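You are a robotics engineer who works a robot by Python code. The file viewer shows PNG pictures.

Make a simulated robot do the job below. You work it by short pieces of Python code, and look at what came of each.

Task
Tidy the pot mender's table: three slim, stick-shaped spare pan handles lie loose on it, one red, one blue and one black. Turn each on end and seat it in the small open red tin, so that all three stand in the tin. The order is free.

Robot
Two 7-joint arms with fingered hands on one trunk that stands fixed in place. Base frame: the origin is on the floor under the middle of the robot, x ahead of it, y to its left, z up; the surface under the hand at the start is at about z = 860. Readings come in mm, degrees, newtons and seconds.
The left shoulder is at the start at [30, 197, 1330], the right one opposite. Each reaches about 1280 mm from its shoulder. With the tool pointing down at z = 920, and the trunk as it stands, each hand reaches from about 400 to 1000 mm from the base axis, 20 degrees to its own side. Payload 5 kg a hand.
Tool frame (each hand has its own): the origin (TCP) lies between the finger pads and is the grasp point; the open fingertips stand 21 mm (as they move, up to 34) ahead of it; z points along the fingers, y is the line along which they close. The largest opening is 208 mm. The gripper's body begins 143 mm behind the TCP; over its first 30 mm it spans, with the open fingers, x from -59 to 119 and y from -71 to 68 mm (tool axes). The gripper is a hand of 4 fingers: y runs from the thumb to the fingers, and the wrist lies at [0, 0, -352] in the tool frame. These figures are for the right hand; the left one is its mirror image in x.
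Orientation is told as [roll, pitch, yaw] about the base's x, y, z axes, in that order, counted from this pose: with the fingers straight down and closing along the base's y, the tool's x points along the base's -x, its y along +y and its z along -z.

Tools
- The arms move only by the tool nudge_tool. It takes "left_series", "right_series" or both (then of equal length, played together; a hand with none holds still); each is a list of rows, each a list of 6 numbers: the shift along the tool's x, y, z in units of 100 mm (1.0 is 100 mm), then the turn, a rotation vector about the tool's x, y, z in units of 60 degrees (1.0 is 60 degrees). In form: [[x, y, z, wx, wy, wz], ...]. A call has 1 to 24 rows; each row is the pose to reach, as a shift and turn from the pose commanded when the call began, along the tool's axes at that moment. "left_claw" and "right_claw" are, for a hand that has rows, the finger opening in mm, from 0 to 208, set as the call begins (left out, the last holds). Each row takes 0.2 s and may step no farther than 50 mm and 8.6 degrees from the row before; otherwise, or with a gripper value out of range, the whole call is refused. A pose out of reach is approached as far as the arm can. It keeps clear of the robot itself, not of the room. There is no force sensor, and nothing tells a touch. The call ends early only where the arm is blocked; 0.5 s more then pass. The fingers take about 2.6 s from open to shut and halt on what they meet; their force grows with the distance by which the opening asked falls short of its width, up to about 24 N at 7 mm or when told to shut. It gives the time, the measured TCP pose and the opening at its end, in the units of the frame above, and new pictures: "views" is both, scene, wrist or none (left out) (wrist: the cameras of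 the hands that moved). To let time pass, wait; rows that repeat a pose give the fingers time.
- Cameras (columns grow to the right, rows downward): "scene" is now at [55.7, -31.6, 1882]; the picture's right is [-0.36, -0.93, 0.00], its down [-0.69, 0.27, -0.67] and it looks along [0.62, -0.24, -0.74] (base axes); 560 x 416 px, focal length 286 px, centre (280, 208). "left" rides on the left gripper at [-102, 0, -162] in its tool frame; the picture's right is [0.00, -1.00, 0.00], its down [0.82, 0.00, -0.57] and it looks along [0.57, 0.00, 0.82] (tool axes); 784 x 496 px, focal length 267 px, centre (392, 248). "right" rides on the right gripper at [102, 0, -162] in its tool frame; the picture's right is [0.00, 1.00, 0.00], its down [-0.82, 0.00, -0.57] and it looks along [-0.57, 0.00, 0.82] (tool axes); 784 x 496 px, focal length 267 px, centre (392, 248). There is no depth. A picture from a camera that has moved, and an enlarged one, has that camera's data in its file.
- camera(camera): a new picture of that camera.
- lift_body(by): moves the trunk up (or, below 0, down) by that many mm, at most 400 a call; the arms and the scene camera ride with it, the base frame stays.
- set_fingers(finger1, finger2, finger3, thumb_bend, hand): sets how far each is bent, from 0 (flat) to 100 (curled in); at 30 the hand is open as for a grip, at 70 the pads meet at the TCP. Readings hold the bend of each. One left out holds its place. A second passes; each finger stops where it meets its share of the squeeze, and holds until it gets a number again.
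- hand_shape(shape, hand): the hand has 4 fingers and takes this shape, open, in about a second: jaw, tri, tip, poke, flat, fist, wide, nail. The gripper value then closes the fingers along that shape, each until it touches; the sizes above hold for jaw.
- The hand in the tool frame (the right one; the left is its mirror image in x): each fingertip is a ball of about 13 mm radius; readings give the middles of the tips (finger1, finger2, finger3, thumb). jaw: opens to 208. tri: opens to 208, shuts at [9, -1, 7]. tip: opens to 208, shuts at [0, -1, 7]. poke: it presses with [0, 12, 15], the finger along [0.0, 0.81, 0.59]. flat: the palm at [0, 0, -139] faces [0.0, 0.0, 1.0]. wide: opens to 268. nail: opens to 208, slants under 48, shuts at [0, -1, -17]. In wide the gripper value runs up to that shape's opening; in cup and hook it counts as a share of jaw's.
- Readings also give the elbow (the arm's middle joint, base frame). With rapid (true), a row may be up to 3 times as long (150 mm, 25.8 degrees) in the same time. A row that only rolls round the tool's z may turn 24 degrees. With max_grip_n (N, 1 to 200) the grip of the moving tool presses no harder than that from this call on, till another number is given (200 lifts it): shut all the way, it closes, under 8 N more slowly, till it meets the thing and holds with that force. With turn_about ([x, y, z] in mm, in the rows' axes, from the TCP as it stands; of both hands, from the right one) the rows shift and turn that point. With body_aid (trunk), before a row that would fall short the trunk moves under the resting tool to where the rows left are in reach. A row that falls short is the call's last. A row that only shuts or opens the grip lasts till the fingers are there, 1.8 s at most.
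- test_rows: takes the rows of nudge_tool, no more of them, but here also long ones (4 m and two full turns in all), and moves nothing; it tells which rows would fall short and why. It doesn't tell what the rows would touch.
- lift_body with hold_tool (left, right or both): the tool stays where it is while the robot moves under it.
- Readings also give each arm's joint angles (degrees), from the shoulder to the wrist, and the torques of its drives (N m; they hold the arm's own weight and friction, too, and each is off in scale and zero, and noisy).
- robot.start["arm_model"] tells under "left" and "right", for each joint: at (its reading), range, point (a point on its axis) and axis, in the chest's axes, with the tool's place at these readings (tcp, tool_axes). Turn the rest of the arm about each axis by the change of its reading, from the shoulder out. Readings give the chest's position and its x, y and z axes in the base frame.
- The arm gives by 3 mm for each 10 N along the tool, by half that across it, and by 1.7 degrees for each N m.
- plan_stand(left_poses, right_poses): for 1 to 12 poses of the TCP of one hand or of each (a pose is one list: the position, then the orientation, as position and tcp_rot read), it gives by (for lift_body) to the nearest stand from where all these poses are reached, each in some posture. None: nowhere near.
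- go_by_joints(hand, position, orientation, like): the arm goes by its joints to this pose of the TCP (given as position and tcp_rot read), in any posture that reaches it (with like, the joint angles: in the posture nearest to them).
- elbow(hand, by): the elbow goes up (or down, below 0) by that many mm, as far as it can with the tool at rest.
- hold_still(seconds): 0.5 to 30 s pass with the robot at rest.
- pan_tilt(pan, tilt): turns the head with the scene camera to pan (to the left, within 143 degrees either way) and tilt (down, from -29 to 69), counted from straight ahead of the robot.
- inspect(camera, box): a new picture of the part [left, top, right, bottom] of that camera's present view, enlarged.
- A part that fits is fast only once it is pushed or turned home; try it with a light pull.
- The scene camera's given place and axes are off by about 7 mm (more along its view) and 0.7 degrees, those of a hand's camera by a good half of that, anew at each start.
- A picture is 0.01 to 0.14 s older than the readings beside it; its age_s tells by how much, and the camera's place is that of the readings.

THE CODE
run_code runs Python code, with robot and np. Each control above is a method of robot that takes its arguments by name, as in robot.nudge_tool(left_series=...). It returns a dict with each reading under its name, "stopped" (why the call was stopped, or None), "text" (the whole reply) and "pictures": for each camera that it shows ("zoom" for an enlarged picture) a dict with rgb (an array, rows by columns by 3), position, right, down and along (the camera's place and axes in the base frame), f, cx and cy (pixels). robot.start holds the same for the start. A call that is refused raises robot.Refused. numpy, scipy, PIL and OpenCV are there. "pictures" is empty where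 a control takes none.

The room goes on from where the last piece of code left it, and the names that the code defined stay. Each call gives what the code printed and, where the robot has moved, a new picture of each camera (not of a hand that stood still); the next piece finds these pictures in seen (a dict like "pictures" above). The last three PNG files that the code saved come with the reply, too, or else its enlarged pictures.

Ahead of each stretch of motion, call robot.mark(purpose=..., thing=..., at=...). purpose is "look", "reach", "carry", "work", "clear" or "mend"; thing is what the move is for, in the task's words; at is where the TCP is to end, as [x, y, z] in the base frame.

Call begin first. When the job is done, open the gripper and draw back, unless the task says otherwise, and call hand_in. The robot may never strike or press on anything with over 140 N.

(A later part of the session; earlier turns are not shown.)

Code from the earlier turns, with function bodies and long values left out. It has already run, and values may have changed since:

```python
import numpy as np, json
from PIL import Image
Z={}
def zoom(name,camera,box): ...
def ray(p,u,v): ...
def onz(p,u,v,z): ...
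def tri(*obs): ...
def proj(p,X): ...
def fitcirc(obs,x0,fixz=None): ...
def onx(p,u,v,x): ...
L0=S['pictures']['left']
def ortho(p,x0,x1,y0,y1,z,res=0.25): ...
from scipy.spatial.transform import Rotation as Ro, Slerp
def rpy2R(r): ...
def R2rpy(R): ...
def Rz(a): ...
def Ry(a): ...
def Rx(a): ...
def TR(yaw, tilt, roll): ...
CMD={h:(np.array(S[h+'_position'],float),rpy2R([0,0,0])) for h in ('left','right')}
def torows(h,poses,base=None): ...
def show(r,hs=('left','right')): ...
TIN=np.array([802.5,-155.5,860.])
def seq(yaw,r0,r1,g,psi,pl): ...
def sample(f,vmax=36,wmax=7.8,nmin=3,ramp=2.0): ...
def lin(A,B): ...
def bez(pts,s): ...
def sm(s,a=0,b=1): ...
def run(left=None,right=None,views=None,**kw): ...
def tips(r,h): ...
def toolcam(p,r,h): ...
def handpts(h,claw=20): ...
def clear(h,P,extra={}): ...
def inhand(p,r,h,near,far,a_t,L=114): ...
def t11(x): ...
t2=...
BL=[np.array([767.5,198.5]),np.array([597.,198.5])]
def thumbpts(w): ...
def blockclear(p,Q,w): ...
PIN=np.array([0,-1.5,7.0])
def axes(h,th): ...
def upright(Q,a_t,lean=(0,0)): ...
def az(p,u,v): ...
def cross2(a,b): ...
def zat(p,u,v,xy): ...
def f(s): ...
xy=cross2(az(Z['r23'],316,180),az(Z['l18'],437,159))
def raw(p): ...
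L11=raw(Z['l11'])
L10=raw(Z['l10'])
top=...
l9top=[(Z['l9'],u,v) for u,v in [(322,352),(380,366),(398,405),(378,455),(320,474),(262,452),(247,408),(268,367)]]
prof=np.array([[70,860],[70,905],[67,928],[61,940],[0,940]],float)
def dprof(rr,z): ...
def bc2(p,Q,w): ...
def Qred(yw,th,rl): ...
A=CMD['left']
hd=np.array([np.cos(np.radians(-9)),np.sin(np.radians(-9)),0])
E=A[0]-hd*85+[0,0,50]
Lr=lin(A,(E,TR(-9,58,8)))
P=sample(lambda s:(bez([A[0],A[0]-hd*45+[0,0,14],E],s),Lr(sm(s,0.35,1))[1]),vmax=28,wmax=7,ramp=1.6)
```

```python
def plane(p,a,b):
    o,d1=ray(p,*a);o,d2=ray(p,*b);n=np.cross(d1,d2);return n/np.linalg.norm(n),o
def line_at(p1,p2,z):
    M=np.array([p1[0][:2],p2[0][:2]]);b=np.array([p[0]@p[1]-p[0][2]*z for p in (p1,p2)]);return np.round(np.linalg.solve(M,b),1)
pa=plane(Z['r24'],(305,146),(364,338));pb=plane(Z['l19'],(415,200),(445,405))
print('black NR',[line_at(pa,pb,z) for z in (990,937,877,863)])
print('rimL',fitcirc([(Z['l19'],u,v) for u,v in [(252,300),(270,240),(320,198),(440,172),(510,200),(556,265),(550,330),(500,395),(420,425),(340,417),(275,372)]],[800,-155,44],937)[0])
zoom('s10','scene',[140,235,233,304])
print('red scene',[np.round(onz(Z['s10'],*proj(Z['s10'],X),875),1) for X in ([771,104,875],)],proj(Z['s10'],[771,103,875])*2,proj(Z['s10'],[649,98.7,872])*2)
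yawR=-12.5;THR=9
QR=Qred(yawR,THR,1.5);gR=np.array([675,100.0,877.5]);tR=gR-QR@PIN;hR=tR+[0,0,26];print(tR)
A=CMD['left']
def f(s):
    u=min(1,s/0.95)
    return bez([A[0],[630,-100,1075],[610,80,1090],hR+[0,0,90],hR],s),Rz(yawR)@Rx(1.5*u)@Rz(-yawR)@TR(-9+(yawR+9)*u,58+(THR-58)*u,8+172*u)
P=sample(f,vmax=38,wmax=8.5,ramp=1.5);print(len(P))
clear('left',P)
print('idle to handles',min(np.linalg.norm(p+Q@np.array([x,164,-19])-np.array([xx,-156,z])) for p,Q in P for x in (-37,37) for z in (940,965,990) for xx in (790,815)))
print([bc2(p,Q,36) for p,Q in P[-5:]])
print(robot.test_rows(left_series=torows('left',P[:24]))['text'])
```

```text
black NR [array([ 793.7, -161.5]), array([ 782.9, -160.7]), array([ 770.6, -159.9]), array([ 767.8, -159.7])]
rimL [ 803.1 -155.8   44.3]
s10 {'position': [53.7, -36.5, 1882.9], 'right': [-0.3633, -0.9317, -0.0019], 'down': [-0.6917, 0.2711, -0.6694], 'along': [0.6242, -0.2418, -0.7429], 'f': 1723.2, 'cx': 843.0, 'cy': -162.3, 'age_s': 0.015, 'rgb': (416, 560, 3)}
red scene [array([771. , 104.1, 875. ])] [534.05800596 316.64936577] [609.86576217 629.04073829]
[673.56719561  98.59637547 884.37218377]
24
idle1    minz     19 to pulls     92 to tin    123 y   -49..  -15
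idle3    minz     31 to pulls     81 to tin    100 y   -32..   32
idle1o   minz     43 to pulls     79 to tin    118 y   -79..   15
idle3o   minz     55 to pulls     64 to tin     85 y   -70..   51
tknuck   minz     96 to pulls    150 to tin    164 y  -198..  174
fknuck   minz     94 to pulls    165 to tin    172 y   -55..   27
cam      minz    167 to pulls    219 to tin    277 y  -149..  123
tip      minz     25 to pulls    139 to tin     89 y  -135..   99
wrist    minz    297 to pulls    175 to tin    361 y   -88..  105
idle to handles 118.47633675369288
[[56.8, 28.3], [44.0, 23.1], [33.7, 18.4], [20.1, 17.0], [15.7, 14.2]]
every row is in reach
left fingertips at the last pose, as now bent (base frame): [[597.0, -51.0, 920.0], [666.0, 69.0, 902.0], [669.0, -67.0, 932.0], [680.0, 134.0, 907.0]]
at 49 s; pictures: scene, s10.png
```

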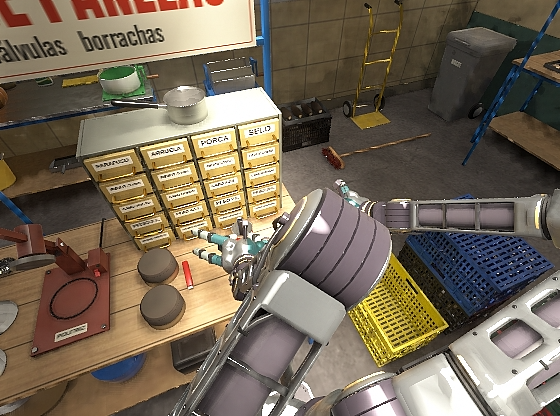

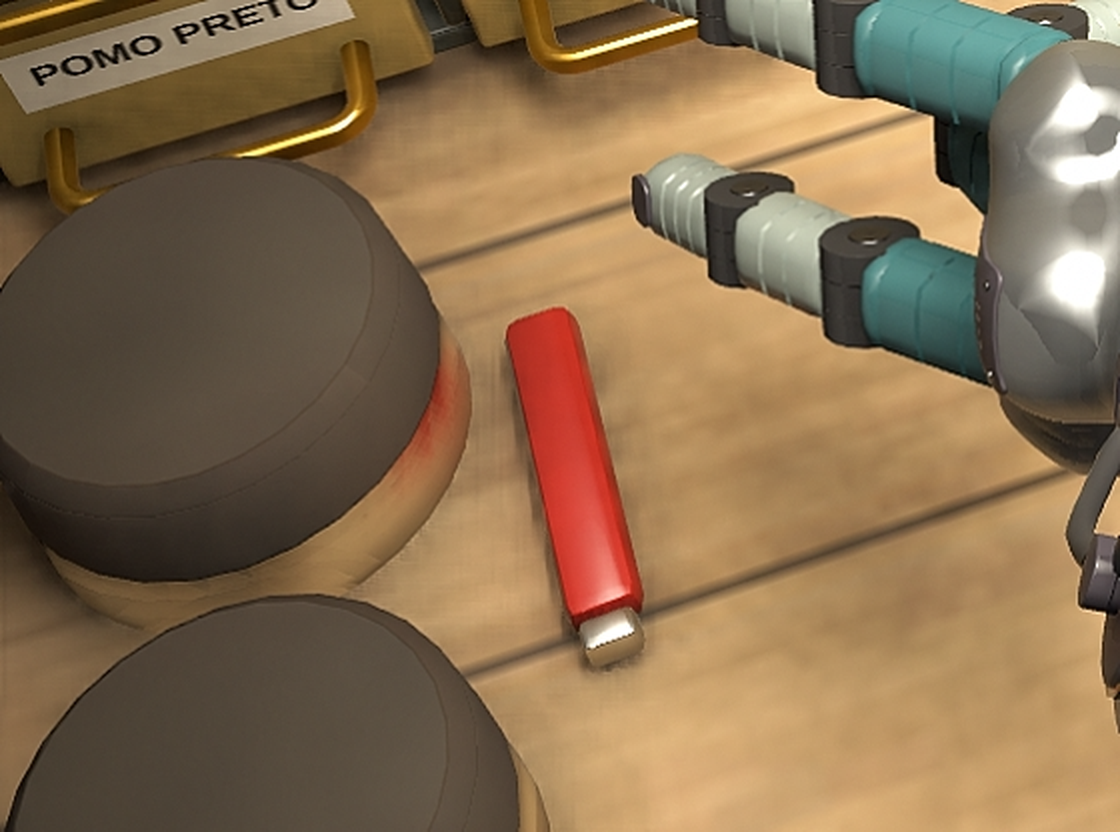

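```python
zoom('s11','scene',[0,190,170,316])
Image.fromarray(L0['rgb'][:260,:400].astype(np.uint8)).resize((1200,780),Image.LANCZOS).save('l0c.png')
for z in (950,1000,1050,1100,1150,1200):
    print(z,np.round(onz(seen['scene'],25,262,z)),np.round(onz(seen['scene'],42,232,z)),np.round(onz(L0,107,97,z)),np.round(onz(L0,26,62,z)))
```

```text
s11 {'position': [53.7, -36.5, 1882.9], 'right': [-0.3633, -0.9317, -0.0019], 'down': [-0.6917, 0.2711, -0.6694], 'along': [0.6242, -0.2418, -0.7429], 'f': 942.7, 'cx': 922.4, 'cy': 59.8, 'age_s': 0.015, 'rgb': (416, 560, 3)}
950 [933. 651. 950.] [1069.  614.  950.] [760. 590. 950.] [793. 659. 950.]
1000 [ 886.  614. 1000.] [1015.  579. 1000.] [ 765.  544. 1000.] [ 794.  603. 1000.]
1050 [ 838.  577. 1050.] [ 961.  544. 1050.] [ 770.  497. 1050.] [ 794.  546. 1050.]
1100 [ 791.  541. 1100.] [ 906.  509. 1100.] [ 776.  451. 1100.] [ 795.  490. 1100.]
1150 [ 744.  504. 1150.] [ 852.  474. 1150.] [ 781.  404. 1150.] [ 795.  434. 1150.]
1200 [ 697.  467. 1200.] [ 797.  439. 1200.] [ 786.  357. 1200.] [ 796.  378. 1200.]
at 49 s; pictures: s11.png, l0c.png
```

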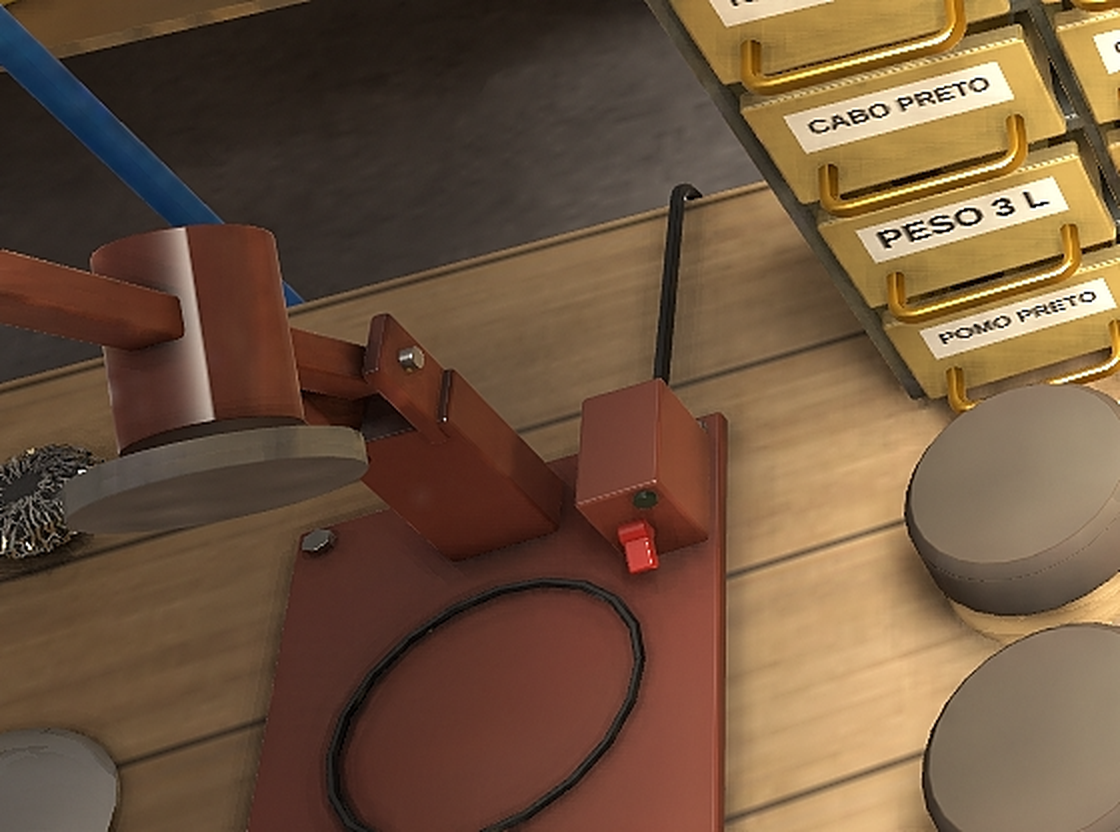

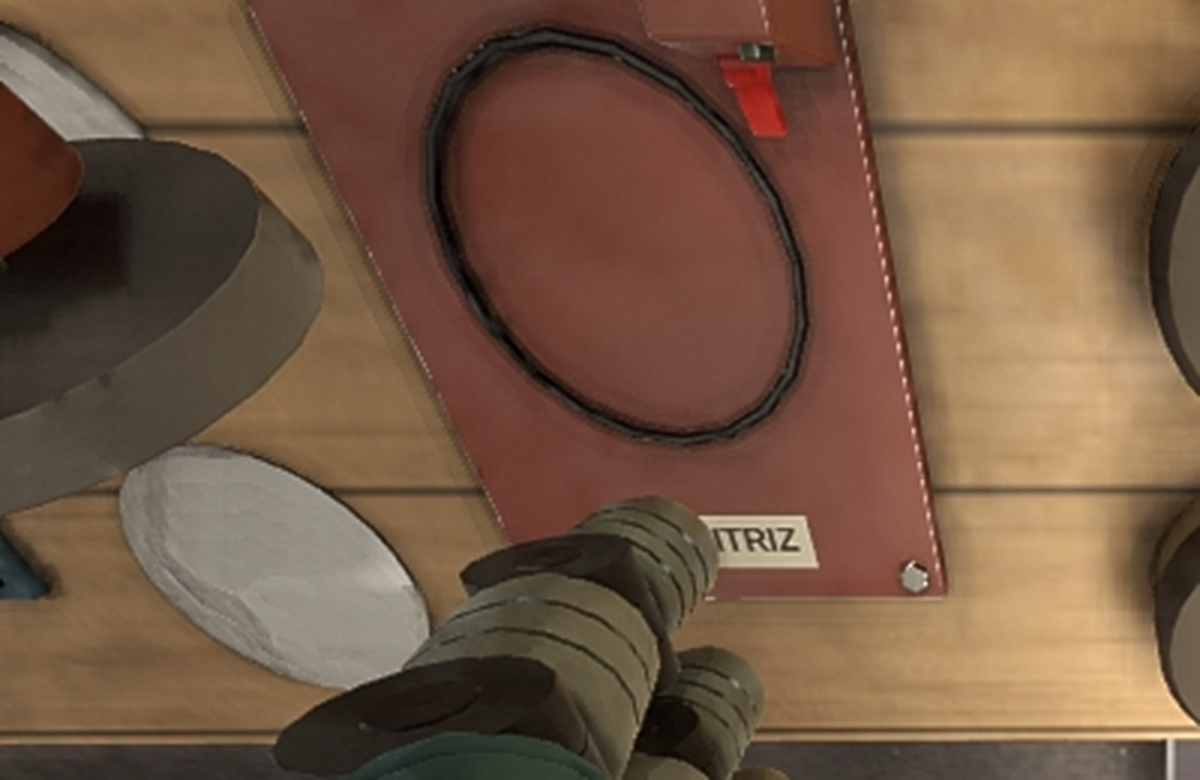

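```python
yawR=-16;THR=13
QR=Qred(yawR,THR,1.5);gR=np.array([676,100.0,877.5]);PIN=np.array([0,-1.5,7.0]);tR=gR-QR@PIN;print(tR,bc2(tR,QR,35))
parkL=(np.array([520,300,1170.]),TR(-30,53,0))
print(robot.test_rows(left_series=torows('left',[parkL]))['text'])
pl=np.array([787,-194,962.])
for r1 in (360,0):
    P=[(np.array([640,-150,1080.]),TR(5,32,180)),(tR+[0,0,60],QR),(tR,QR),(tR+[0,0,70],QR)]
    for s in (0.2,0.4,0.6,0.8,1):
        P.append((bez([tR+[0,0,70],[660,0,1090],[690,-230,1090],pl+[0,0,95]],s),TR(yawR+(60-yawR)*s,THR+(76-THR)*s,180+(r1-180)*s)))
    P.append((pl,P[-1][1]))
    print(r1,robot.test_rows(left_series=torows('left',[parkL]*len(P)),right_series=torows('right',P))['text'])
```

```text
[674.02381491  98.82101013 884.27898779] [5.2, 6.4]
left hand would fall short: row 1 (row 1: joint 4 at its end (1 is at the shoulder); short by 333.0 mm and 12.0 degrees; another posture of the arm reaches the last pose; with body_aid the robot looks for a place from which the rows are in reach)
left fingertips at the last pose, as now bent (base frame): [[606.0, 440.0, 1213.0], [540.0, 326.0, 1166.0], [567.0, 461.0, 1154.0], [504.0, 269.0, 1168.0]]
360 left hand would fall short: row 1, 2, 3, 4, 5, 6, 7, 8, 9, 10 (row 1: joint 4 at its end (1 is at the shoulder); short by 333.0 mm and 12.0 degrees; another posture of the arm reaches the last pose; with body_aid the robot looks for a place from which the rows are in reach)
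right hand would fall short: row 2, 3, 4, 5 (row 2: the arm would meet the other arm; short by 132.0 mm and 13.0 degrees; another posture of the arm reaches the last pose; with body_aid the robot looks for a place from which the rows are in reach)
left fingertips at the last pose, as now bent (base frame): [[606.0, 440.0, 1213.0], [540.0, 326.0, 1166.0], [567.0, 461.0, 1154.0], [504.0, 269.0, 1168.0]]
right fingertips at the last pose, as now bent (base frame): [[629.0, -135.0, 934.0], [759.0, -168.0, 963.0], [639.0, -119.0, 1005.0], [821.0, -206.0, 964.0]]
0 left hand would fall short: row 1, 2, 3, 4, 5, 6, 7, 8, 9 (row 1: joint 4 at its end (1 is at the shoulder); short by 333.0 mm and 12.0 degrees; another posture of the arm reaches the last pose; with body_aid the robot looks for a place from which the rows are in reach)
right hand would fall short: row 2, 3, 4, 5 (row 2: the arm would meet the other arm; short by 132.0 mm and 13.0 degrees; another posture of the arm reaches the last pose; with body_aid the robot looks for a place from which the rows are in reach)
left fingertips at the last pose, as now bent (base frame): [[606.0, 440.0, 1213.0], [540.0, 326.0, 1166.0], [567.0, 461.0, 1154.0], [504.0, 269.0, 1168.0]]
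right fingertips at the last pose, as now bent (base frame): [[629.0, -135.0, 934.0], [759.0, -168.0, 963.0], [639.0, -119.0, 1005.0], [821.0, -206.0, 964.0]]
at 49 s; pictures: scene
```

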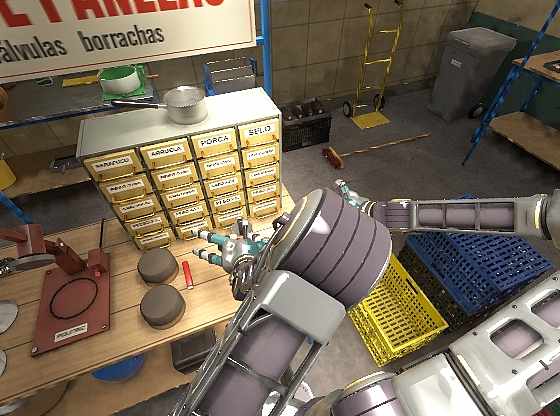

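```python
A=CMD['left'];pk=np.array([560,275,1130.])
def fL(s): return bez([A[0],[690,-40,1110],[660,230,1120],pk],s),TR(-9-26*sm(s,0.4,1),bez([58,25,25,48],s),8*(1-s))
PL=sample(fL,vmax=42,wmax=8);print(len(PL));clear('left',PL)
print(robot.test_rows(left_series=torows('left',PL))['text'])
print('to polisher',min(np.linalg.norm((p+Q@np.array([x,164,-19]))[:2]-[760,495]) for p,Q in PL for x in (-37,37)))
for r1 in (360,0):
    P=[CMD['right']]*3+[(np.array([640,-150,1080.]),TR(5,32,180)),(tR+[0,0,60],QR),(tR,QR),(tR+[0,0,70],QR)]
    for s in (0.2,0.4,0.6,0.8,1):
        P.append((bez([tR+[0,0,70],[660,0,1090],[690,-230,1090],pl+[0,0,95]],s),TR(yawR+(60-yawR)*s,THR+(76-THR)*s,180+(r1-180)*s)))
    P.append((pl,P[-1][1]))
    PLs=[fL(0.33),fL(0.66)]+[fL(1)]*(len(P)-2)
    print(r1,robot.test_rows(left_series=torows('left',PLs),right_series=torows('right',P))['text'])
```

```text
14
idle1    minz    194 to pulls     89 to tin    152 y   -19..  361
idle3    minz    133 to pulls    129 to tin    137 y    -3..  389
idle1o   minz    212 to pulls     96 to tin    194 y    22..  403
idle3o   minz    151 to pulls    141 to tin    182 y    38..  432
tknuck   minz    174 to pulls    205 to tin    164 y  -195..  242
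fknuck   minz    193 to pulls    171 to tin    172 y   -51..  365
cam      minz    319 to pulls    157 to tin    277 y  -133..  303
tip      minz    146 to pulls    136 to tin     89 y  -132..  272
wrist    minz    305 to pulls    312 to tin    400 y   -85..  425
every row is in reach
left fingertips at the last pose, as now bent (base frame): [[661.0, 405.0, 1172.0], [582.0, 299.0, 1125.0], [620.0, 432.0, 1117.0], [541.0, 245.0, 1127.0]]
to polisher 130.89911119655787
360 every row is in reach
left fingertips at the last pose, as now bent (base frame): [[661.0, 405.0, 1172.0], [582.0, 299.0, 1125.0], [620.0, 432.0, 1117.0], [541.0, 245.0, 1127.0]]
right fingertips at the last pose, as now bent (base frame): [[629.0, -135.0, 934.0], [759.0, -168.0, 963.0], [639.0, -119.0, 1005.0], [821.0, -206.0, 964.0]]
0 every row is in reach
left fingertips at the last pose, as now bent (base frame): [[661.0, 405.0, 1172.0], [582.0, 299.0, 1125.0], [620.0, 432.0, 1117.0], [541.0, 245.0, 1127.0]]
right fingertips at the last pose, as now bent (base frame): [[629.0, -135.0, 934.0], [759.0, -168.0, 963.0], [639.0, -119.0, 1005.0], [821.0, -206.0, 964.0]]
at 49 s; pictures: scene
```

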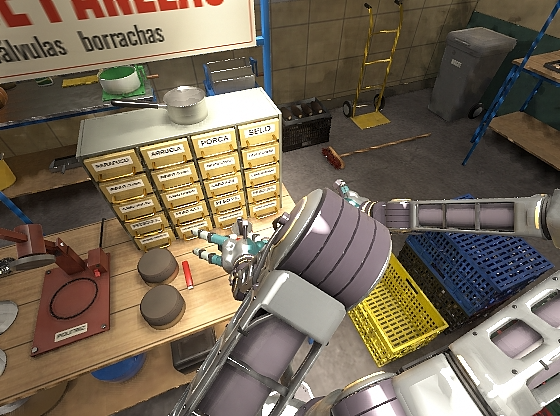

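```python
robot.mark(purpose='clear',thing='black handle',at=pk.tolist())
r=run(left=PL,views='both')
zoom('s12','scene',[165,200,275,300])
```

```text
left rows 14 cmd [ 560.  275. 1130.] pos err [-1.9 -0.1 -0.3] rot err [ 0.1  0.2 -0.3]
t 55.9 stopped None
  left position [558.1, 274.9, 1129.7]
  left tcp_rot [0.0, -47.8, -35.3]
  left width 37.1
  left bend [0.0, 63.0, 0.0, 63.0]
  left fingertips [[-36.9, 164.0, -19.3], [0.2, 32.1, 8.5], [36.9, 164.0, -19.1], [0.0, -35.1, 5.5]]
  left joint angles [103.1, 29.3, 81.2, 140.9, -17.6, 5.3, 33.9]
  left joint torques [-1.37, -26.38, 17.32, -5.09, 0.62, -1.7, -0.09]
  left elbow [13.7, 567.7, 1632.8]
s12 {'position': [52.8, -31.4, 1882.5], 'right': [-0.3632, -0.9317, 0.0004], 'down': [-0.6914, 0.2692, -0.6705], 'along': [0.6246, -0.2438, -0.7419], 'f': 1190.5, 'cx': 529.6, 'cy': 33.3, 'age_s': 0.022, 'rgb': (416, 560, 3)}
at 56 s; pictures: scene, left, s12.png
```

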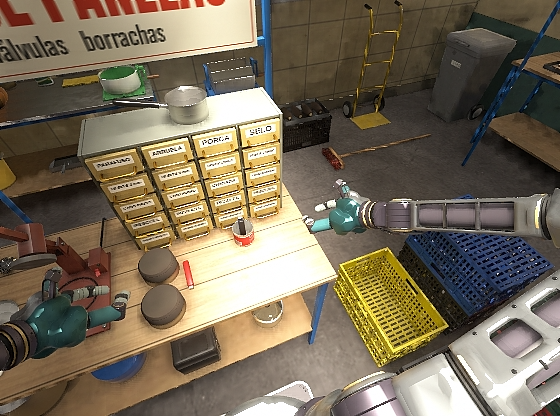

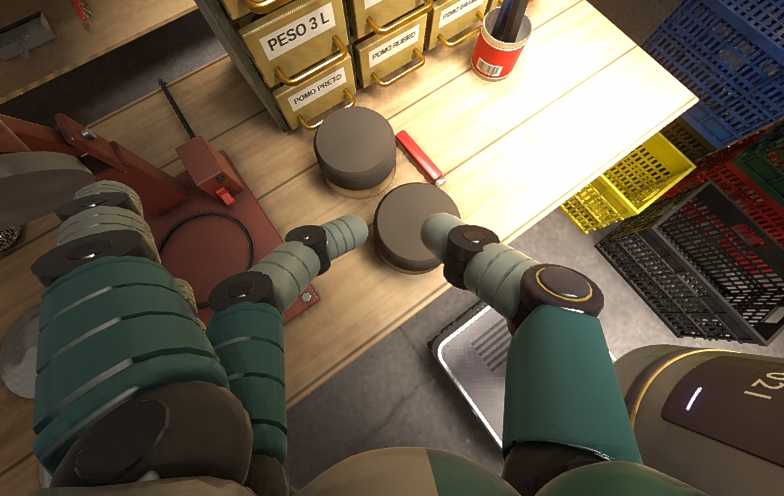

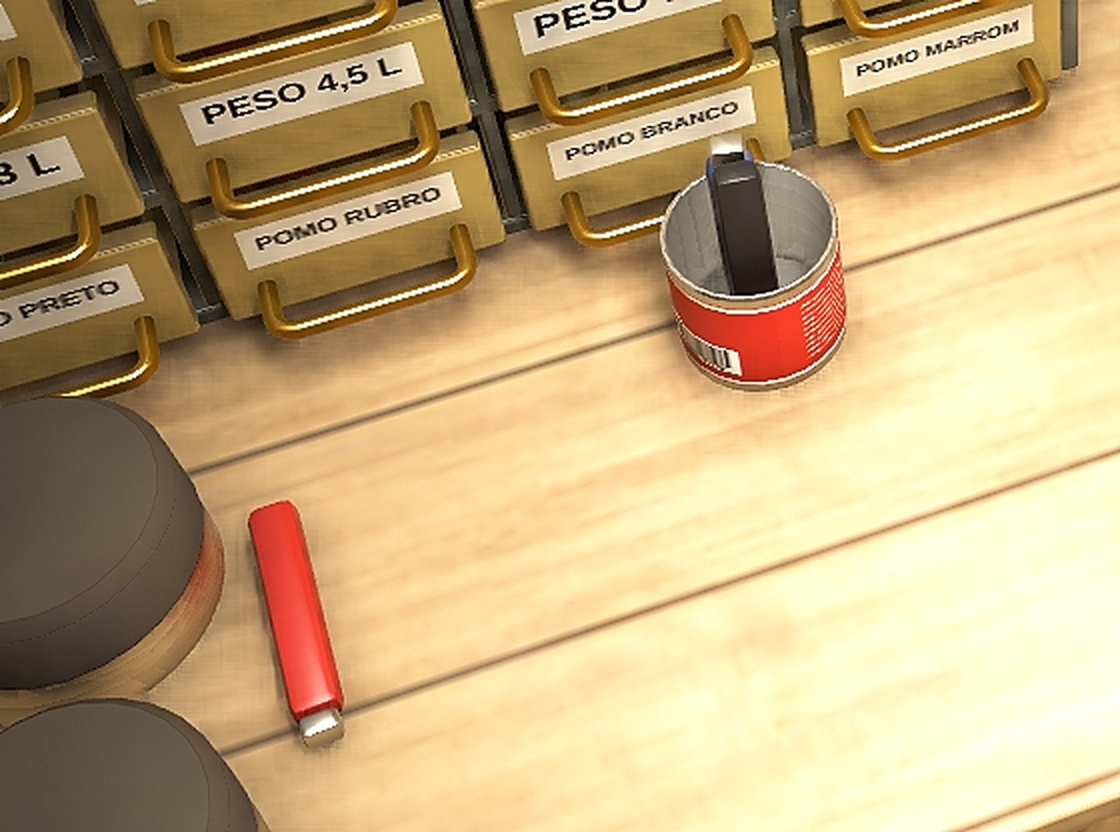

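```python
robot.mark(purpose='reach',thing='red handle',at=tR.round().tolist())
A=CMD['right'];hR=tR+[1,-1,25];Lr=lin(A,(hR,QR))
P=sample(lambda s:(bez([A[0],[630,-150,1100],[665,85,1080],hR+[0,0,60],hR],s),Lr(sm(s,0,0.7))[1]),vmax=42,wmax=7.5,ramp=2.5);print(len(P))
clear('right',P)
print('idle to handles',min(np.linalg.norm(p+Q@np.array([x,164,-19])-np.array([xx,-156,z])) for p,Q in P for x in (-37,37) for z in (940,965,990) for xx in (785,815)))
print([bc2(p,Q,36) for p,Q in P[-5:]])
t=robot.test_rows(right_series=torows('right',P))['text'];print(t)
if 'every row' in t:
    r=run(right=P,right_claw=35,views='both');print(tips(r,'right'))
    zoom('r25','right',[170,120,490,322])
    zoom('l20','left',[340,110,500,211])
```

```text
17
idle1    minz     32 to pulls    110 to tin    114 y  -494..  -33
idle3    minz     16 to pulls    151 to tin    151 y  -513..  -12
idle1o   minz     56 to pulls    111 to tin    106 y  -537..  -69
idle3o   minz     39 to pulls    153 to tin    176 y  -557..  -49
tknuck   minz     94 to pulls    148 to tin    247 y  -346..  173
fknuck   minz     92 to pulls    192 to tin    183 y  -482..   29
cam      minz    204 to pulls     91 to tin    222 y  -418..   75
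tip      minz     24 to pulls    158 to tin    157 y  -390..   98
wrist    minz    332 to pulls    197 to tin    370 y  -509..  111
idle to handles 143.82422228602042
[[90.5, 85.1], [54.8, 53.7], [28.9, 29.0], [16.4, 19.3], [14.0, 17.4]]
every row is in reach
right fingertips at the last pose, as now bent (base frame): [[659.0, -68.0, 936.0], [666.0, 65.0, 903.0], [590.0, -48.0, 918.0], [685.0, 134.0, 907.0]]
right rows 17 cmd [675.   97.8 909.3] pos err [ 0.3 -0.9  3.4] rot err [-0.2 -0.1  0.2]
t 60.4 stopped None
  right position [675.3, 96.9, 912.7]
  right tcp_rot [-1.4, 13.1, 163.9]
  right width 35.2
  right bend [0.0, 64.0, 0.0, 63.0]
  right fingertips [[36.9, 164.3, -19.9], [-0.3, 30.2, 8.2], [-37.0, 164.3, -19.0], [-0.3, -32.4, 5.5]]
  right joint angles [14.8, 76.7, 55.5, 102.6, 80.5, -74.6, 12.4]
  right joint torques [-15.15, -34.23, 32.39, -3.32, -1.2, -0.47, 0.0]
  right elbow [492.9, -306.5, 1378.2]
[[660.7 -70.3 936.5]
 [668.6  67.6 903.9]
 [591.7 -50.4 918.9]
 [685.1 127.9 908. ]]
r25 {'position': [733.8, 75.6, 1092.8], 'right': [-0.2764, -0.9606, -0.028], 'down': [-0.8951, 0.2467, 0.3713], 'along': [-0.3498, 0.1278, -0.9281], 'f': 655.0, 'cx': 543.9, 'cy': 314.1, 'age_s': 0.018, 'rgb': (496, 784, 3)}
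l20 {'position': [515.8, 309.0, 1315.6], 'right': [-0.5745, -0.8184, 0.0025], 'down': [-0.7972, 0.5589, -0.2279], 'along': [0.1852, -0.133, -0.9737], 'f': 1310.0, 'cx': 254.8, 'cy': 676.8, 'age_s': 0.017, 'rgb': (496, 784, 3)}
at 60 s; pictures: scene, right, r25.png, l20.png
```

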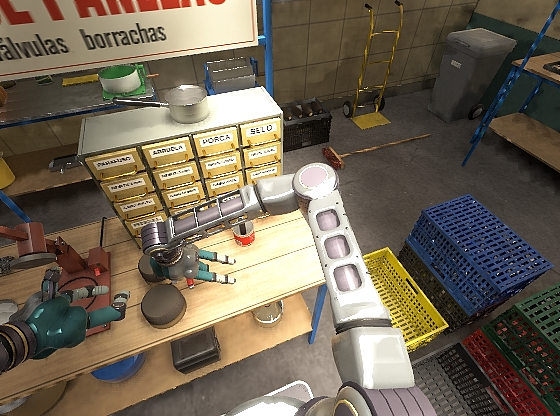

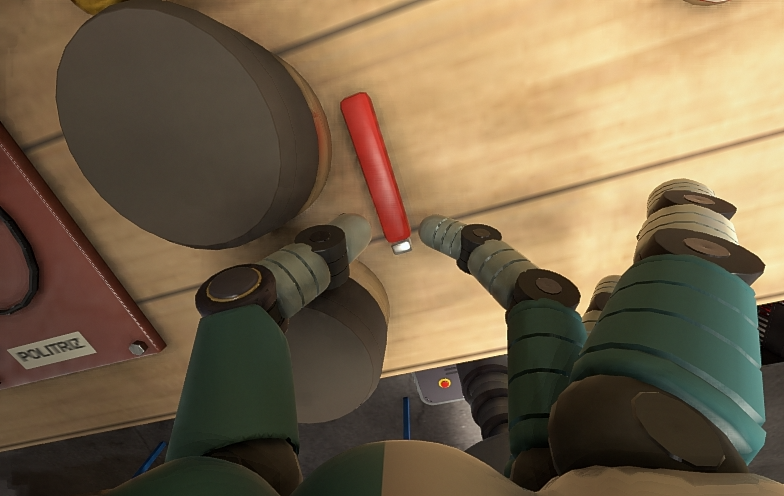

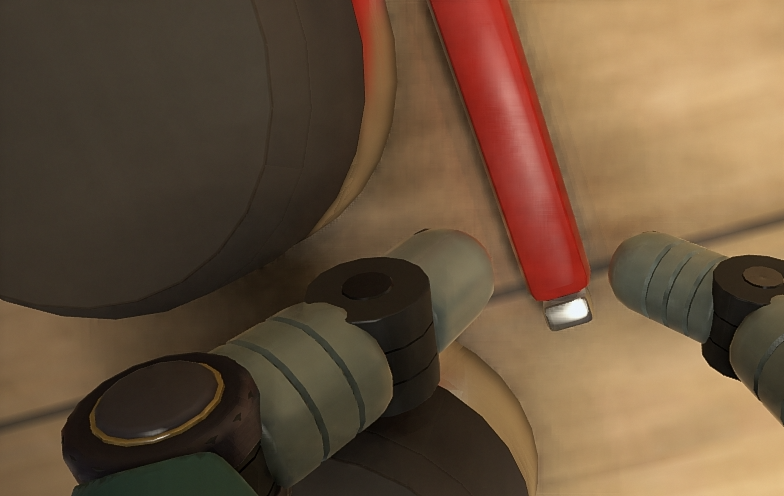

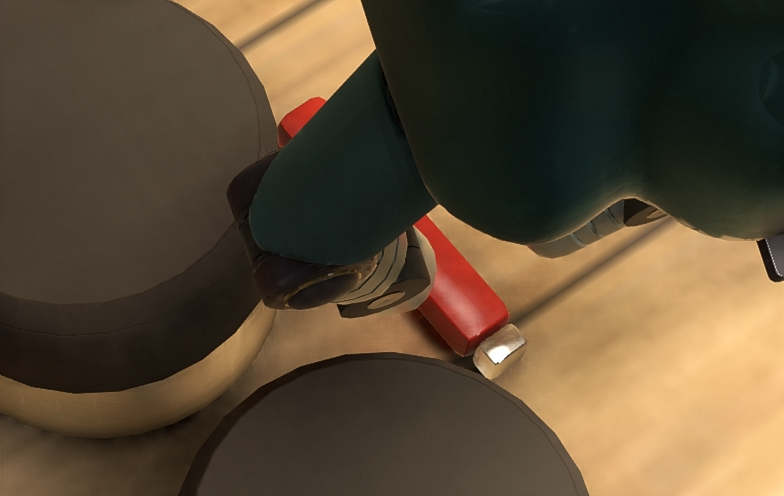

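```python
Rr=seen['right']
print('red',[np.round(onz(Z['r25'],u,v,875.5),1) for u,v in [(562,293),(474,5)]],np.round(onz(Rr,353,97,875.5),1))
print('balls',np.round(onz(Z['r25'],448,275,907.5),1),np.round(onz(Z['r25'],649,271,904),1),'gap mid',np.round(onz(Z['r25'],551,273,905.5),1))
print('block1 base',fitcirc([(Rr,u,v) for u,v in [(300,75),(322,110),(331,150),(324,188),(305,213)]],[767,198,70],866)[0],'top',fitcirc([(Rr,u,v) for u,v in [(57,85),(75,25),(130,4),(200,32),(262,110),(280,165),(262,222),(215,247),(140,225),(80,165)]],[767,198,61],938)[0])
print('block2 base',fitcirc([(Rr,u,v) for u,v in [(356,262),(375,277),(386,298),(389,315)]],[597,198,70],866)[0])
print('knuckle',tri((Z['r25'],157,400),(Z['l20'],250,205)))
print('knuckle near cap by left',onz(Z['l20'],322,284,980),'far cap by right',onz(Z['r25'],157,400,984))
print('left cam block tops',fitcirc([(Z['l20'],u,v) for u,v in [(205,490),(250,410),(320,364),(400,354),(480,382),(550,440)]],[597,198,61],938)[0],fitcirc([(Z['l20'],u,v) for u,v in [(5,293),(80,303),(160,280),(225,228),(258,150),(245,70),(180,5)]],[767,198,61],938)[0])
pm=np.array(r['right_position']);Qm=rpy2R(r['right_tcp_rot'])
print('model caps',pm+Qm@[16,-75.5,-66],pm+Qm@[-16,-75.5,-66])
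```

```text
red [array([657.9,  97.2, 875.5]), array([754. ,  98.1, 875.5])] [771.4 100.2 875.5]
balls [683.7 125.3 907.5] [667.7  67.2 904. ] gap mid [675.4  95.7 905.5]
block1 base [765.8 197.1  70.4] top [766.9 197.4  59.5]
block2 base [599.9 194.   67.1]
knuckle (array([694.5, 179.7, 973. ]), [4.0, 4.0])
knuckle near cap by left [662.15297136 181.9996149  980.        ] far cap by right [695.47806644 167.33994678 984.        ]
left cam block tops [602.2 197.3  57.5] [771.1 201.2  60.6]
model caps [695.98656092 167.80937804 982.38627056] [666.04173513 176.45250788 975.13342872]
at 60 s; pictures: none, as the robot has not moved
```

```python
A=CMD['right'];B=(A[0]+[0.3,1.7,-29],A[1])
r=run(right=sample(lin(A,B),vmax=9),views='wrist');print(tips(r,'right'))
zoom('r26','right',[170,120,490,322])
zoom('l21','left',[340,110,500,211])
```

```text
right rows 6 cmd [675.3  99.5 880.3] pos err [-1.3  1.4  4.3] rot err [-0.2  0.1  0.2]
t 61.9 stopped None
  right position [674.0, 100.9, 884.6]
  right tcp_rot [-1.3, 13.0, 163.9]
  right width 35.4
  right bend [0.0, 64.0, 0.0, 63.0]
  right fingertips [[36.9, 164.3, -19.9], [-0.3, 30.2, 8.2], [-37.0, 164.3, -19.0], [-0.3, -32.4, 5.5]]
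  right joint angles [14.4, 78.4, 53.4, 101.8, 78.6, -73.1, 13.3]
  right joint torques [-14.88, -32.83, 29.34, -1.98, -0.66, -0.17, -0.11]
  right elbow [494.6, -301.7, 1364.5]
[[659.4 -66.3 908.7]
 [667.3  71.6 875.9]
 [590.4 -46.4 891.2]
 [683.8 131.9 879.9]]
r26 {'position': [732.6, 78.3, 1065.0], 'right': [-0.2757, -0.9609, -0.0244], 'down': [-0.8951, 0.2474, 0.3711], 'along': [-0.3505, 0.1242, -0.9283], 'f': 655.0, 'cx': 543.9, 'cy': 314.1, 'age_s': 0.04, 'rgb': (496, 784, 3)}
l21 {'position': [515.5, 308.9, 1315.7], 'right': [-0.5743, -0.8186, 0.0023], 'down': [-0.7973, 0.5588, -0.2278], 'along': [0.1853, -0.1327, -0.9737], 'f': 1310.0, 'cx': 254.8, 'cy': 676.8, 'age_s': 0.039, 'rgb': (496, 784, 3)}
at 62 s; pictures: scene, right, r26.png, l21.png
```

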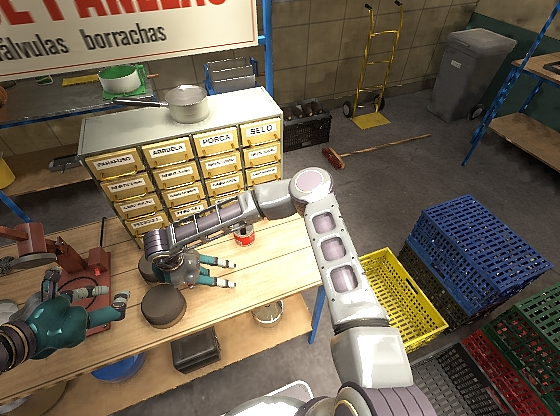

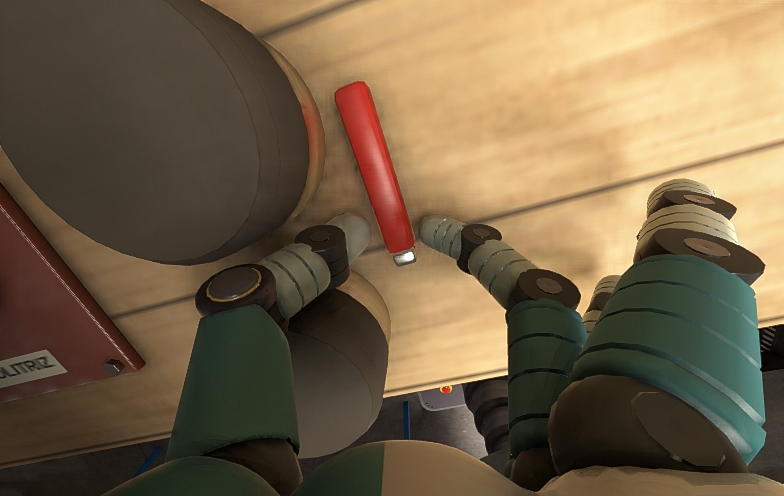

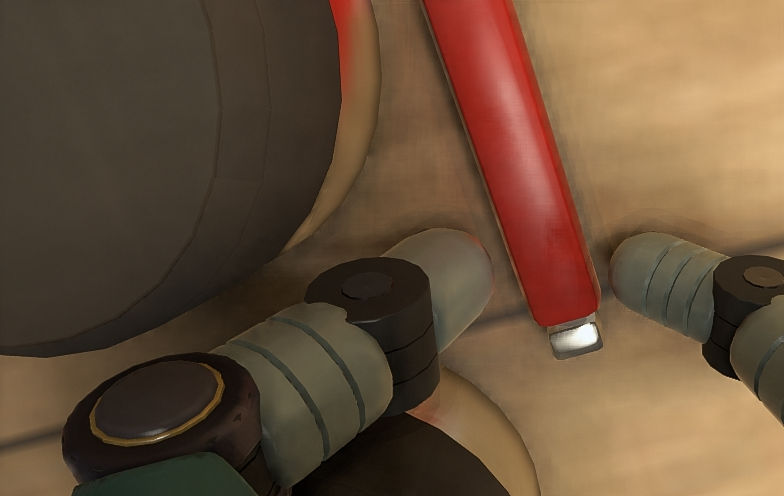

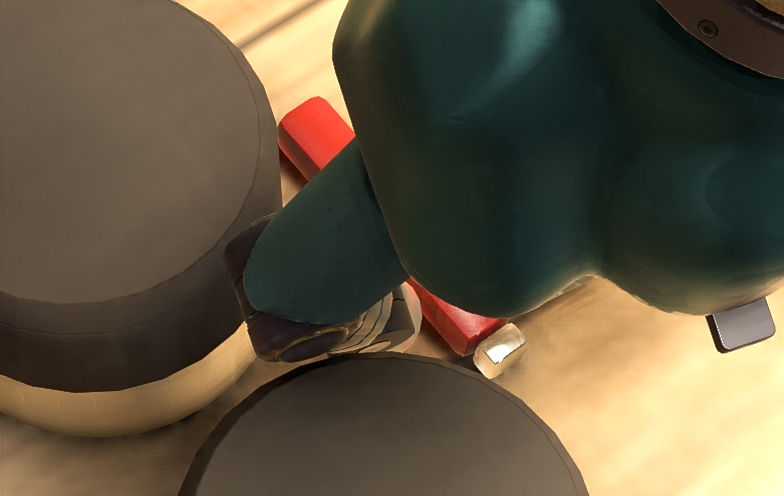

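```python
A=CMD['right']
r=run(right=[A,A],right_claw=0,max_grip_n=18,views='wrist')
zoom('r27','right',[260,65,540,275])
```

```text
right rows 2 cmd [675.3  99.5 880.3] pos err [-1.8  1.4  5.1] rot err [-0.3 -0.   0.3]
t 62.8 stopped None
  right position [673.5, 100.9, 885.4]
  right tcp_rot [-1.2, 13.1, 164.0]
  right width 21.5
  right bend [0.0, 65.0, 0.0, 66.0]
  right fingertips [[36.9, 164.3, -19.9], [-0.3, 26.2, 9.5], [-37.0, 164.3, -19.0], [-0.2, -25.7, 5.2]]
  right joint angles [14.2, 78.4, 53.4, 101.7, 78.8, -73.3, 13.2]
  right joint torques [-14.14, -31.09, 29.14, -3.3, -1.0, 0.33, 0.03]
  right elbow [495.9, -299.8, 1366.5]
r27 {'position': [732.9, 80.2, 1067.0], 'right': [-0.2766, -0.9607, -0.0217], 'down': [-0.8951, 0.2493, 0.3697], 'along': [-0.3498, 0.1216, -0.9288], 'f': 631.4, 'cx': 373.1, 'cy': 432.2, 'age_s': 0.041, 'rgb': (496, 784, 3)}
at 63 s; pictures: scene, right, r27.png
```

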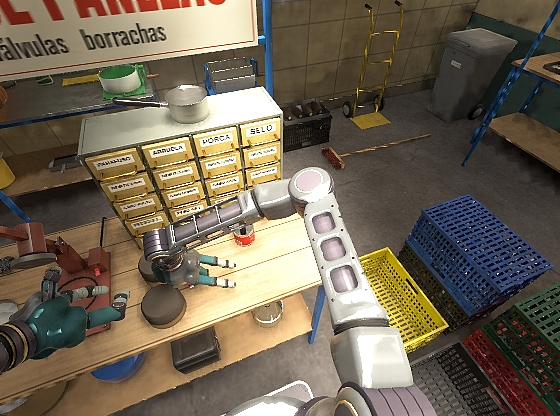

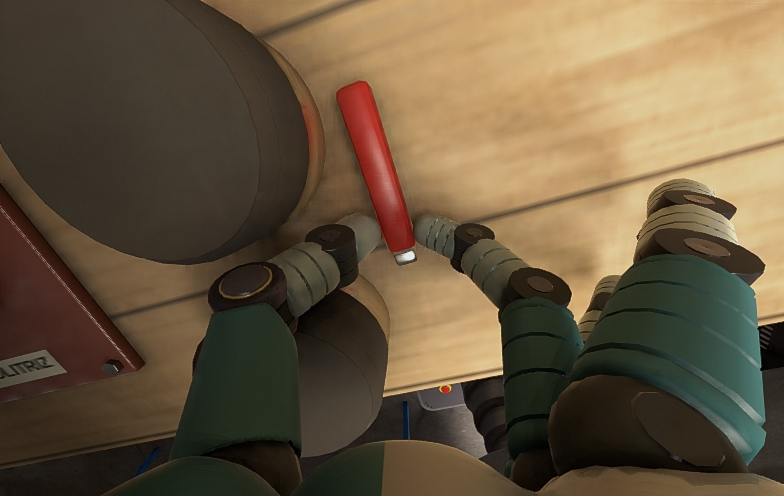

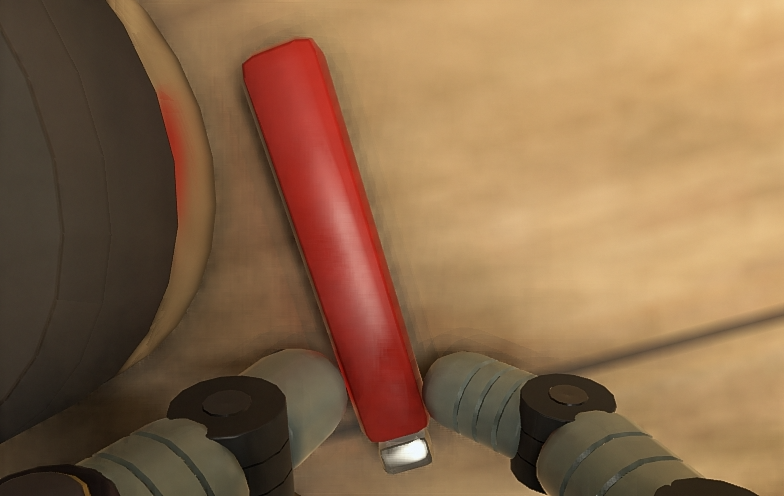

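```python
robot.mark(purpose='carry',thing='red handle',at=[787,-194,962])
A=CMD['right']
r=run(right=[(A[0]+[0,0,d],A[1]) for d in (2,5,10,18,26,34,40)],views='wrist')
zoom('r28','right',[260,65,540,275])
```

```text
right rows 7 cmd [675.3  99.5 920.3] pos err [-1.5  0.7  2.2] rot err [-0.   0.   0.1]
t 64.7 stopped None
  right position [673.8, 100.2, 922.5]
  right tcp_rot [-1.5, 13.0, 163.8]
  right width 23.1
  right bend [25.0, 66.0, 25.0, 66.0]
  right fingertips [[37.0, 124.2, 5.8], [0.1, 22.1, 8.2], [-36.6, 124.6, 5.4], [-0.1, -24.7, 4.8]]
  right joint angles [14.8, 76.7, 56.1, 102.6, 80.7, -75.2, 12.2]
  right joint torques [-15.18, -33.89, 32.24, -3.26, -1.13, -0.77, -0.05]
  right elbow [497.7, -306.8, 1382.4]
r28 {'position': [732.6, 77.2, 1103.1], 'right': [-0.2747, -0.9611, -0.0285], 'down': [-0.8955, 0.2448, 0.3718], 'along': [-0.3504, 0.1277, -0.9278], 'f': 631.4, 'cx': 373.1, 'cy': 432.2, 'age_s': 0.044, 'rgb': (496, 784, 3)}
at 65 s; pictures: scene, right, r28.png
```

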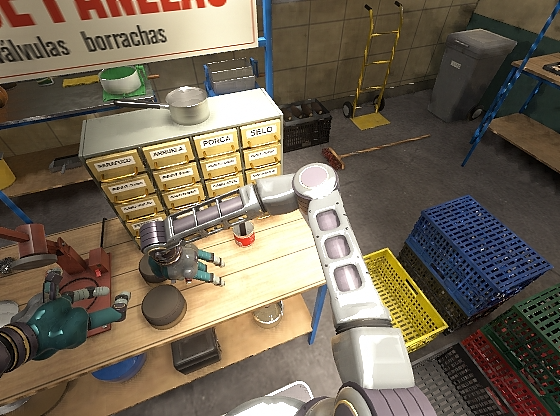

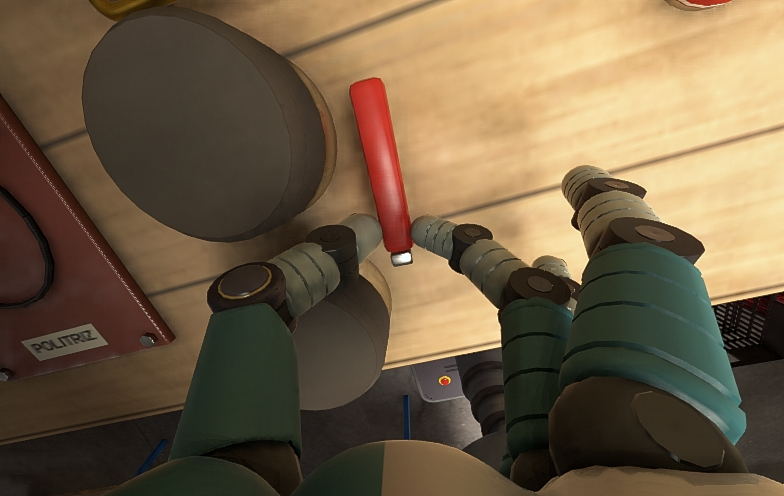

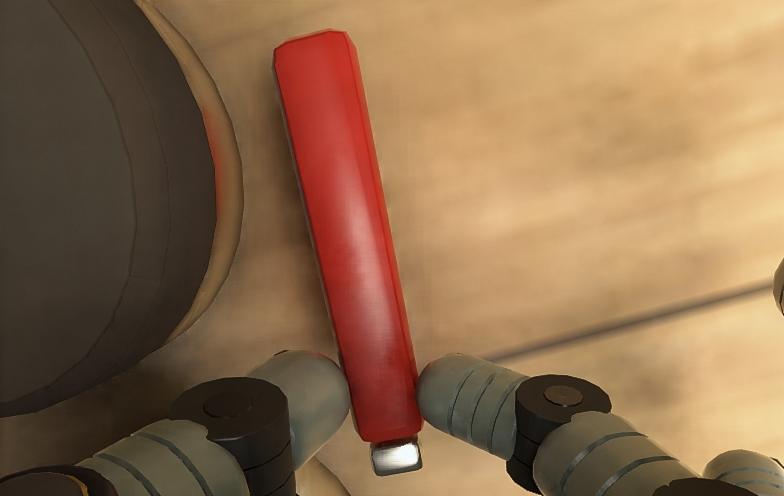

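```python
r27r={'right_position':[673.5,100.9,885.4],'right_tcp_rot':[-1.2,13.1,164.0]}
def totool(X,r): return rpy2R(r['right_tcp_rot']).T@(X-np.array(r['right_position']))
n0=totool(onz(Z['r27'],398,437,875.5),r27r);f0=totool(onz(Z['r27'],281,48,875.5),r27r);print(n0,f0,np.linalg.norm(f0-n0))
LR=np.linalg.norm(f0-n0)
def inhand2(p,r,near,far,n_ref,L,pick=None):
    q=toolcam(p,r,'right');o,d1=ray(q,*near);o,d2=ray(q,*far)
    n=o+d1*np.linalg.norm(n_ref-o);b=d2@(n-o);disc=b*b-((n-o)@(n-o)-L*L)
    return n,[o+d2*(b+s*np.sqrt(max(disc,0))) for s in (-1,1)]
n_,fs=inhand2(Z['r28'],r,(394,438),(312,40),n0,LR);print(n_,fs)
for f_ in fs:
    a=(f_-n_)/LR;print(np.round(a,3),'theta',np.degrees(np.arctan2(a[2],-a[0])),'skew',np.degrees(np.arcsin(a[1])))
```

```text
[-16.91475749   7.58133255   6.07089448] [ 90.66048682 -24.20957292  31.77585402] 115.08188303218107
[-17.20570485   7.55646209   5.86565075] [array([ 94.28536235, -10.99269707, -15.8025386 ]), array([ 91.6140257 , -15.35766878,  35.48065794])]
[ 0.969 -0.161 -0.188] theta -169.00172266980505 skew -9.275526062017008
[ 0.946 -0.199  0.257] theta 164.77580974496556 skew -11.485009084899598
at 65 s; pictures: none, as the robot has not moved
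```

```python
aR=(fs[1]-n_)/LR;dR=np.array([-aR[2],0,aR[0]]);dR/=np.linalg.norm(dR);footR=fs[1]+dR*7.5
def Qplace(a,d,psi):
    h=np.array([np.cos(np.radians(psi)),np.sin(np.radians(psi)),0]);dn=np.array([0,0,-1.])
    d=d-a*(a@d);d/=np.linalg.norm(d)
    return np.stack([dn,h,np.cross(dn,h)],1)@np.stack([a,d,np.cross(a,d)],1).T
psiR=60;hR_=np.array([np.cos(np.radians(psiR)),np.sin(np.radians(psiR)),0])
QPR=Qplace(aR,dR,psiR);print(R2rpy(QPR),footR)
slot=TIN+[-5,-24,3]
fin=slot-QPR@footR;pre=slot-hR_*28+[0,0,93]-QPR@footR;print(fin,pre)
print('final:');clear('right',[(fin+[0,0,d],QPR) for d in (0,30,60,90)],{'camlow':([125,0,-160],0),'ttip':([0,-26,5],14.5),'tj2':([0,-46,-22],19),'tkn2':([0,-78,-66],24)})
A=CMD['right'];Lr=lin(A,(pre,QPR));print(np.degrees(Ro.from_matrix(A[1].T@QPR).magnitude()))
def f(s): return bez([A[0],A[0]+[0,-5,150],[630,-120,1090],[710,-280,1075],pre],s),Lr(sm(s,0.0,1.0)*0.5+s*0.5)[1]
P=sample(f,vmax=36,wmax=7.8,ramp=2.5);print(len(P))
clear('right',P,{'foot':(footR,12)})
pts=[footR-aR*k for k in (0,30,60,90)]+[np.array([x,y,z]) for x in (-37,37) for y,z in ((125,6),(164,-19))]+[np.array([110,0,-165])]
print('to handles',min(np.linalg.norm(p+Q@v-np.array([xx,-153,z])) for p,Q in P for v in pts for z in (940,965,990) for xx in (785,800,815)))
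print('blocks',min(min(bc2(p,Q,22)) for p,Q in P[:6]),min(max(np.hypot(*((p+Q@footR)[:2]-c))-70,(p+Q@footR)[2]-940) for p,Q in P for c in BL))
print(robot.test_rows(right_series=torows('right',P[:22]+[(fin+[0,0,90],QPR),(fin,QPR)]))['text'])
```

```text
[ 37.73033035 -71.01173643  23.80963221] [ 89.64455131 -15.35766878  42.71745078]
[ 792.47692126 -197.0126732   961.81730177] [ 778.47692126 -221.26138451 1054.81730177]
final:
idle1    minz     74 to pulls    159 to tin     67 y  -135.. -135
idle3    minz    144 to pulls    137 to tin     88 y  -126.. -126
idle1o   minz     88 to pulls    203 to tin    112 y  -138.. -138
idle3o   minz    158 to pulls    181 to tin    127 y  -128.. -128
tknuck   minz     80 to pulls      2 to tin     76 y  -294.. -294
fknuck   minz    112 to pulls    131 to tin     73 y  -219.. -219
cam      minz     19 to pulls    137 to tin    153 y  -349.. -349
tip      minz     82 to pulls     39 to tin      5 y  -191.. -191
wrist    minz    132 to pulls    154 to tin    297 y  -500.. -500
camlow   minz     25 to pulls    168 to tin    184 y  -351.. -351
ttip     minz     81 to pulls     22 to tin      5 y  -205.. -205
tj2      minz     79 to pulls     12 to tin     27 y  -239.. -239
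tkn2     minz     79 to pulls     -1 to tin     74 y  -292.. -292
133.67764005859658
20
idle1    minz     49 to pulls    161 to tin    117 y  -193..  -31
idle3    minz     33 to pulls    151 to tin    174 y  -166..  -10
idle1o   minz     72 to pulls    178 to tin    108 y  -206..  -68
idle3o   minz     56 to pulls    195 to tin    178 y  -174..  -47
tknuck   minz    113 to pulls     16 to tin    145 y  -325..  174
fknuck   minz    109 to pulls    145 to tin    159 y  -261..   30
cam      minz    112 to pulls     86 to tin    190 y  -403..   74
tip      minz     43 to pulls     53 to tin    100 y  -226..   99
wrist    minz    225 to pulls    137 to tin    361 y  -538..  110
foot     minz     34 to pulls     58 to tin      8 y  -227..   87
to handles 50.92820141352044
blocks 23.4 41.681316612728466
every row is in reach
right fingertips at the last pose, as now bent (base frame): [[677.0, -135.0, 953.0], [775.0, -178.0, 967.0], [698.0, -124.0, 1023.0], [814.0, -204.0, 959.0]]
at 65 s; pictures: scene
```

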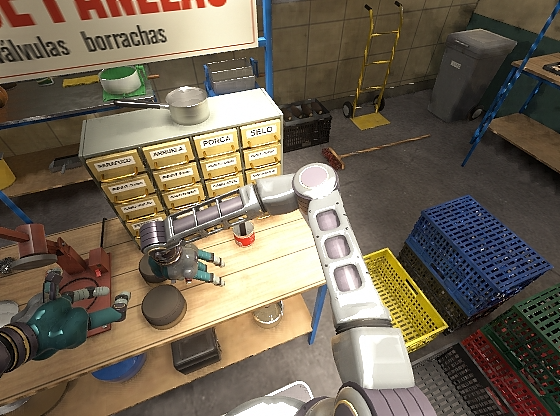

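```python
print('pull corner',tri((raw(Z['r12']),465,214),(raw(Z['r13']),499,143),(Z['s8'],628/2,165/2)),tri((raw(Z['r12']),553,203),(raw(Z['r13']),612,135),(Z['s8'],872/2,95/2)))
def boxd(X,c0,c1,yaw,hs=(8,11)):
    c0=np.array(c0,float);c1=np.array(c1,float);ax=c1-c0;L=np.linalg.norm(ax);ax/=L
    ey=np.array([-np.sin(np.radians(yaw)),np.cos(np.radians(yaw)),0]);ey-=ax*(ax@ey);ey/=np.linalg.norm(ey);ex=np.cross(ey,ax)
    d=np.abs((X-(c0+c1)/2)@np.stack([ex,ey,ax],1))-np.array([hs[0],hs[1],L/2])
    return np.linalg.norm(np.maximum(d,0),axis=-1)+np.minimum(d.max(-1),0)
BK=(TIN+[-33,5.5,3],TIN+[-7,3.5,129],-9);BU=(TIN+[10,2.5,3],TIN+[10,2.5,131],-9)
def evalp(psi,ox,oy,BK=BK,BU=BU):
    Q=Qplace(aR,dR,psi);ft=TIN+[ox,oy,3];p=ft-Q@footR
    h=Q@dR;l=np.cross([0,0,1],h)
    C=np.array([ft+h*a+l*b+[0,0,z] for a,b in [(7.5,10),(7.5,-10),(-7.5,10),(-7.5,-10),(8,0),(8,5),(8,-5)] for z in (0,40,74,114)])
    wall=41.5-np.hypot(C[:,0]-TIN[0],C[:,1]-TIN[1]).max()
    oth=min(boxd(C,*BK).min(),boxd(C,*BU).min())
    F=np.array([p+Q@np.array(v)+[0,0,dz] for v in ([0,22,8],[0,29,8],[0,34,0],[0,40,-2]) for dz in (0,15,30)])
    fing=boxd(F,*BK).min()-13
    kn=855-max((p+Q@np.array([x,-78,-66]))[0] for x in (-17,17))-20
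    return np.round([wall,oth,fing,kn],1)
for psi in (46,50,54,58):
    best=max(((min(evalp(psi,ox,oy)),ox,oy) for ox in np.arange(-12,6,1.) for oy in np.arange(-28,-20,0.5)))
    print(psi,best,evalp(psi,*best[1:]))
```

```text
pull corner (array([ 856.9, -240.6,  997.2]), [2.3, 0.9, 1.6]) (array([ 859.9, -335.6,  992.5]), [1.4, 1.5, 1.7])
46 (np.float64(3.3), np.float64(-12.0), np.float64(-24.0)) [ 3.8  4.2  3.3 34.9]
50 (np.float64(4.2), np.float64(-12.0), np.float64(-24.0)) [ 4.2  4.5  4.6 26.9]
54 (np.float64(4.7), np.float64(-9.0), np.float64(-24.5)) [ 4.7  4.9  4.8 15.9]
58 (np.float64(5.2), np.float64(-8.0), np.float64(-24.5)) [5.2 5.2 5.7 7. ]
at 65 s; pictures: none, as the robot has not moved
```

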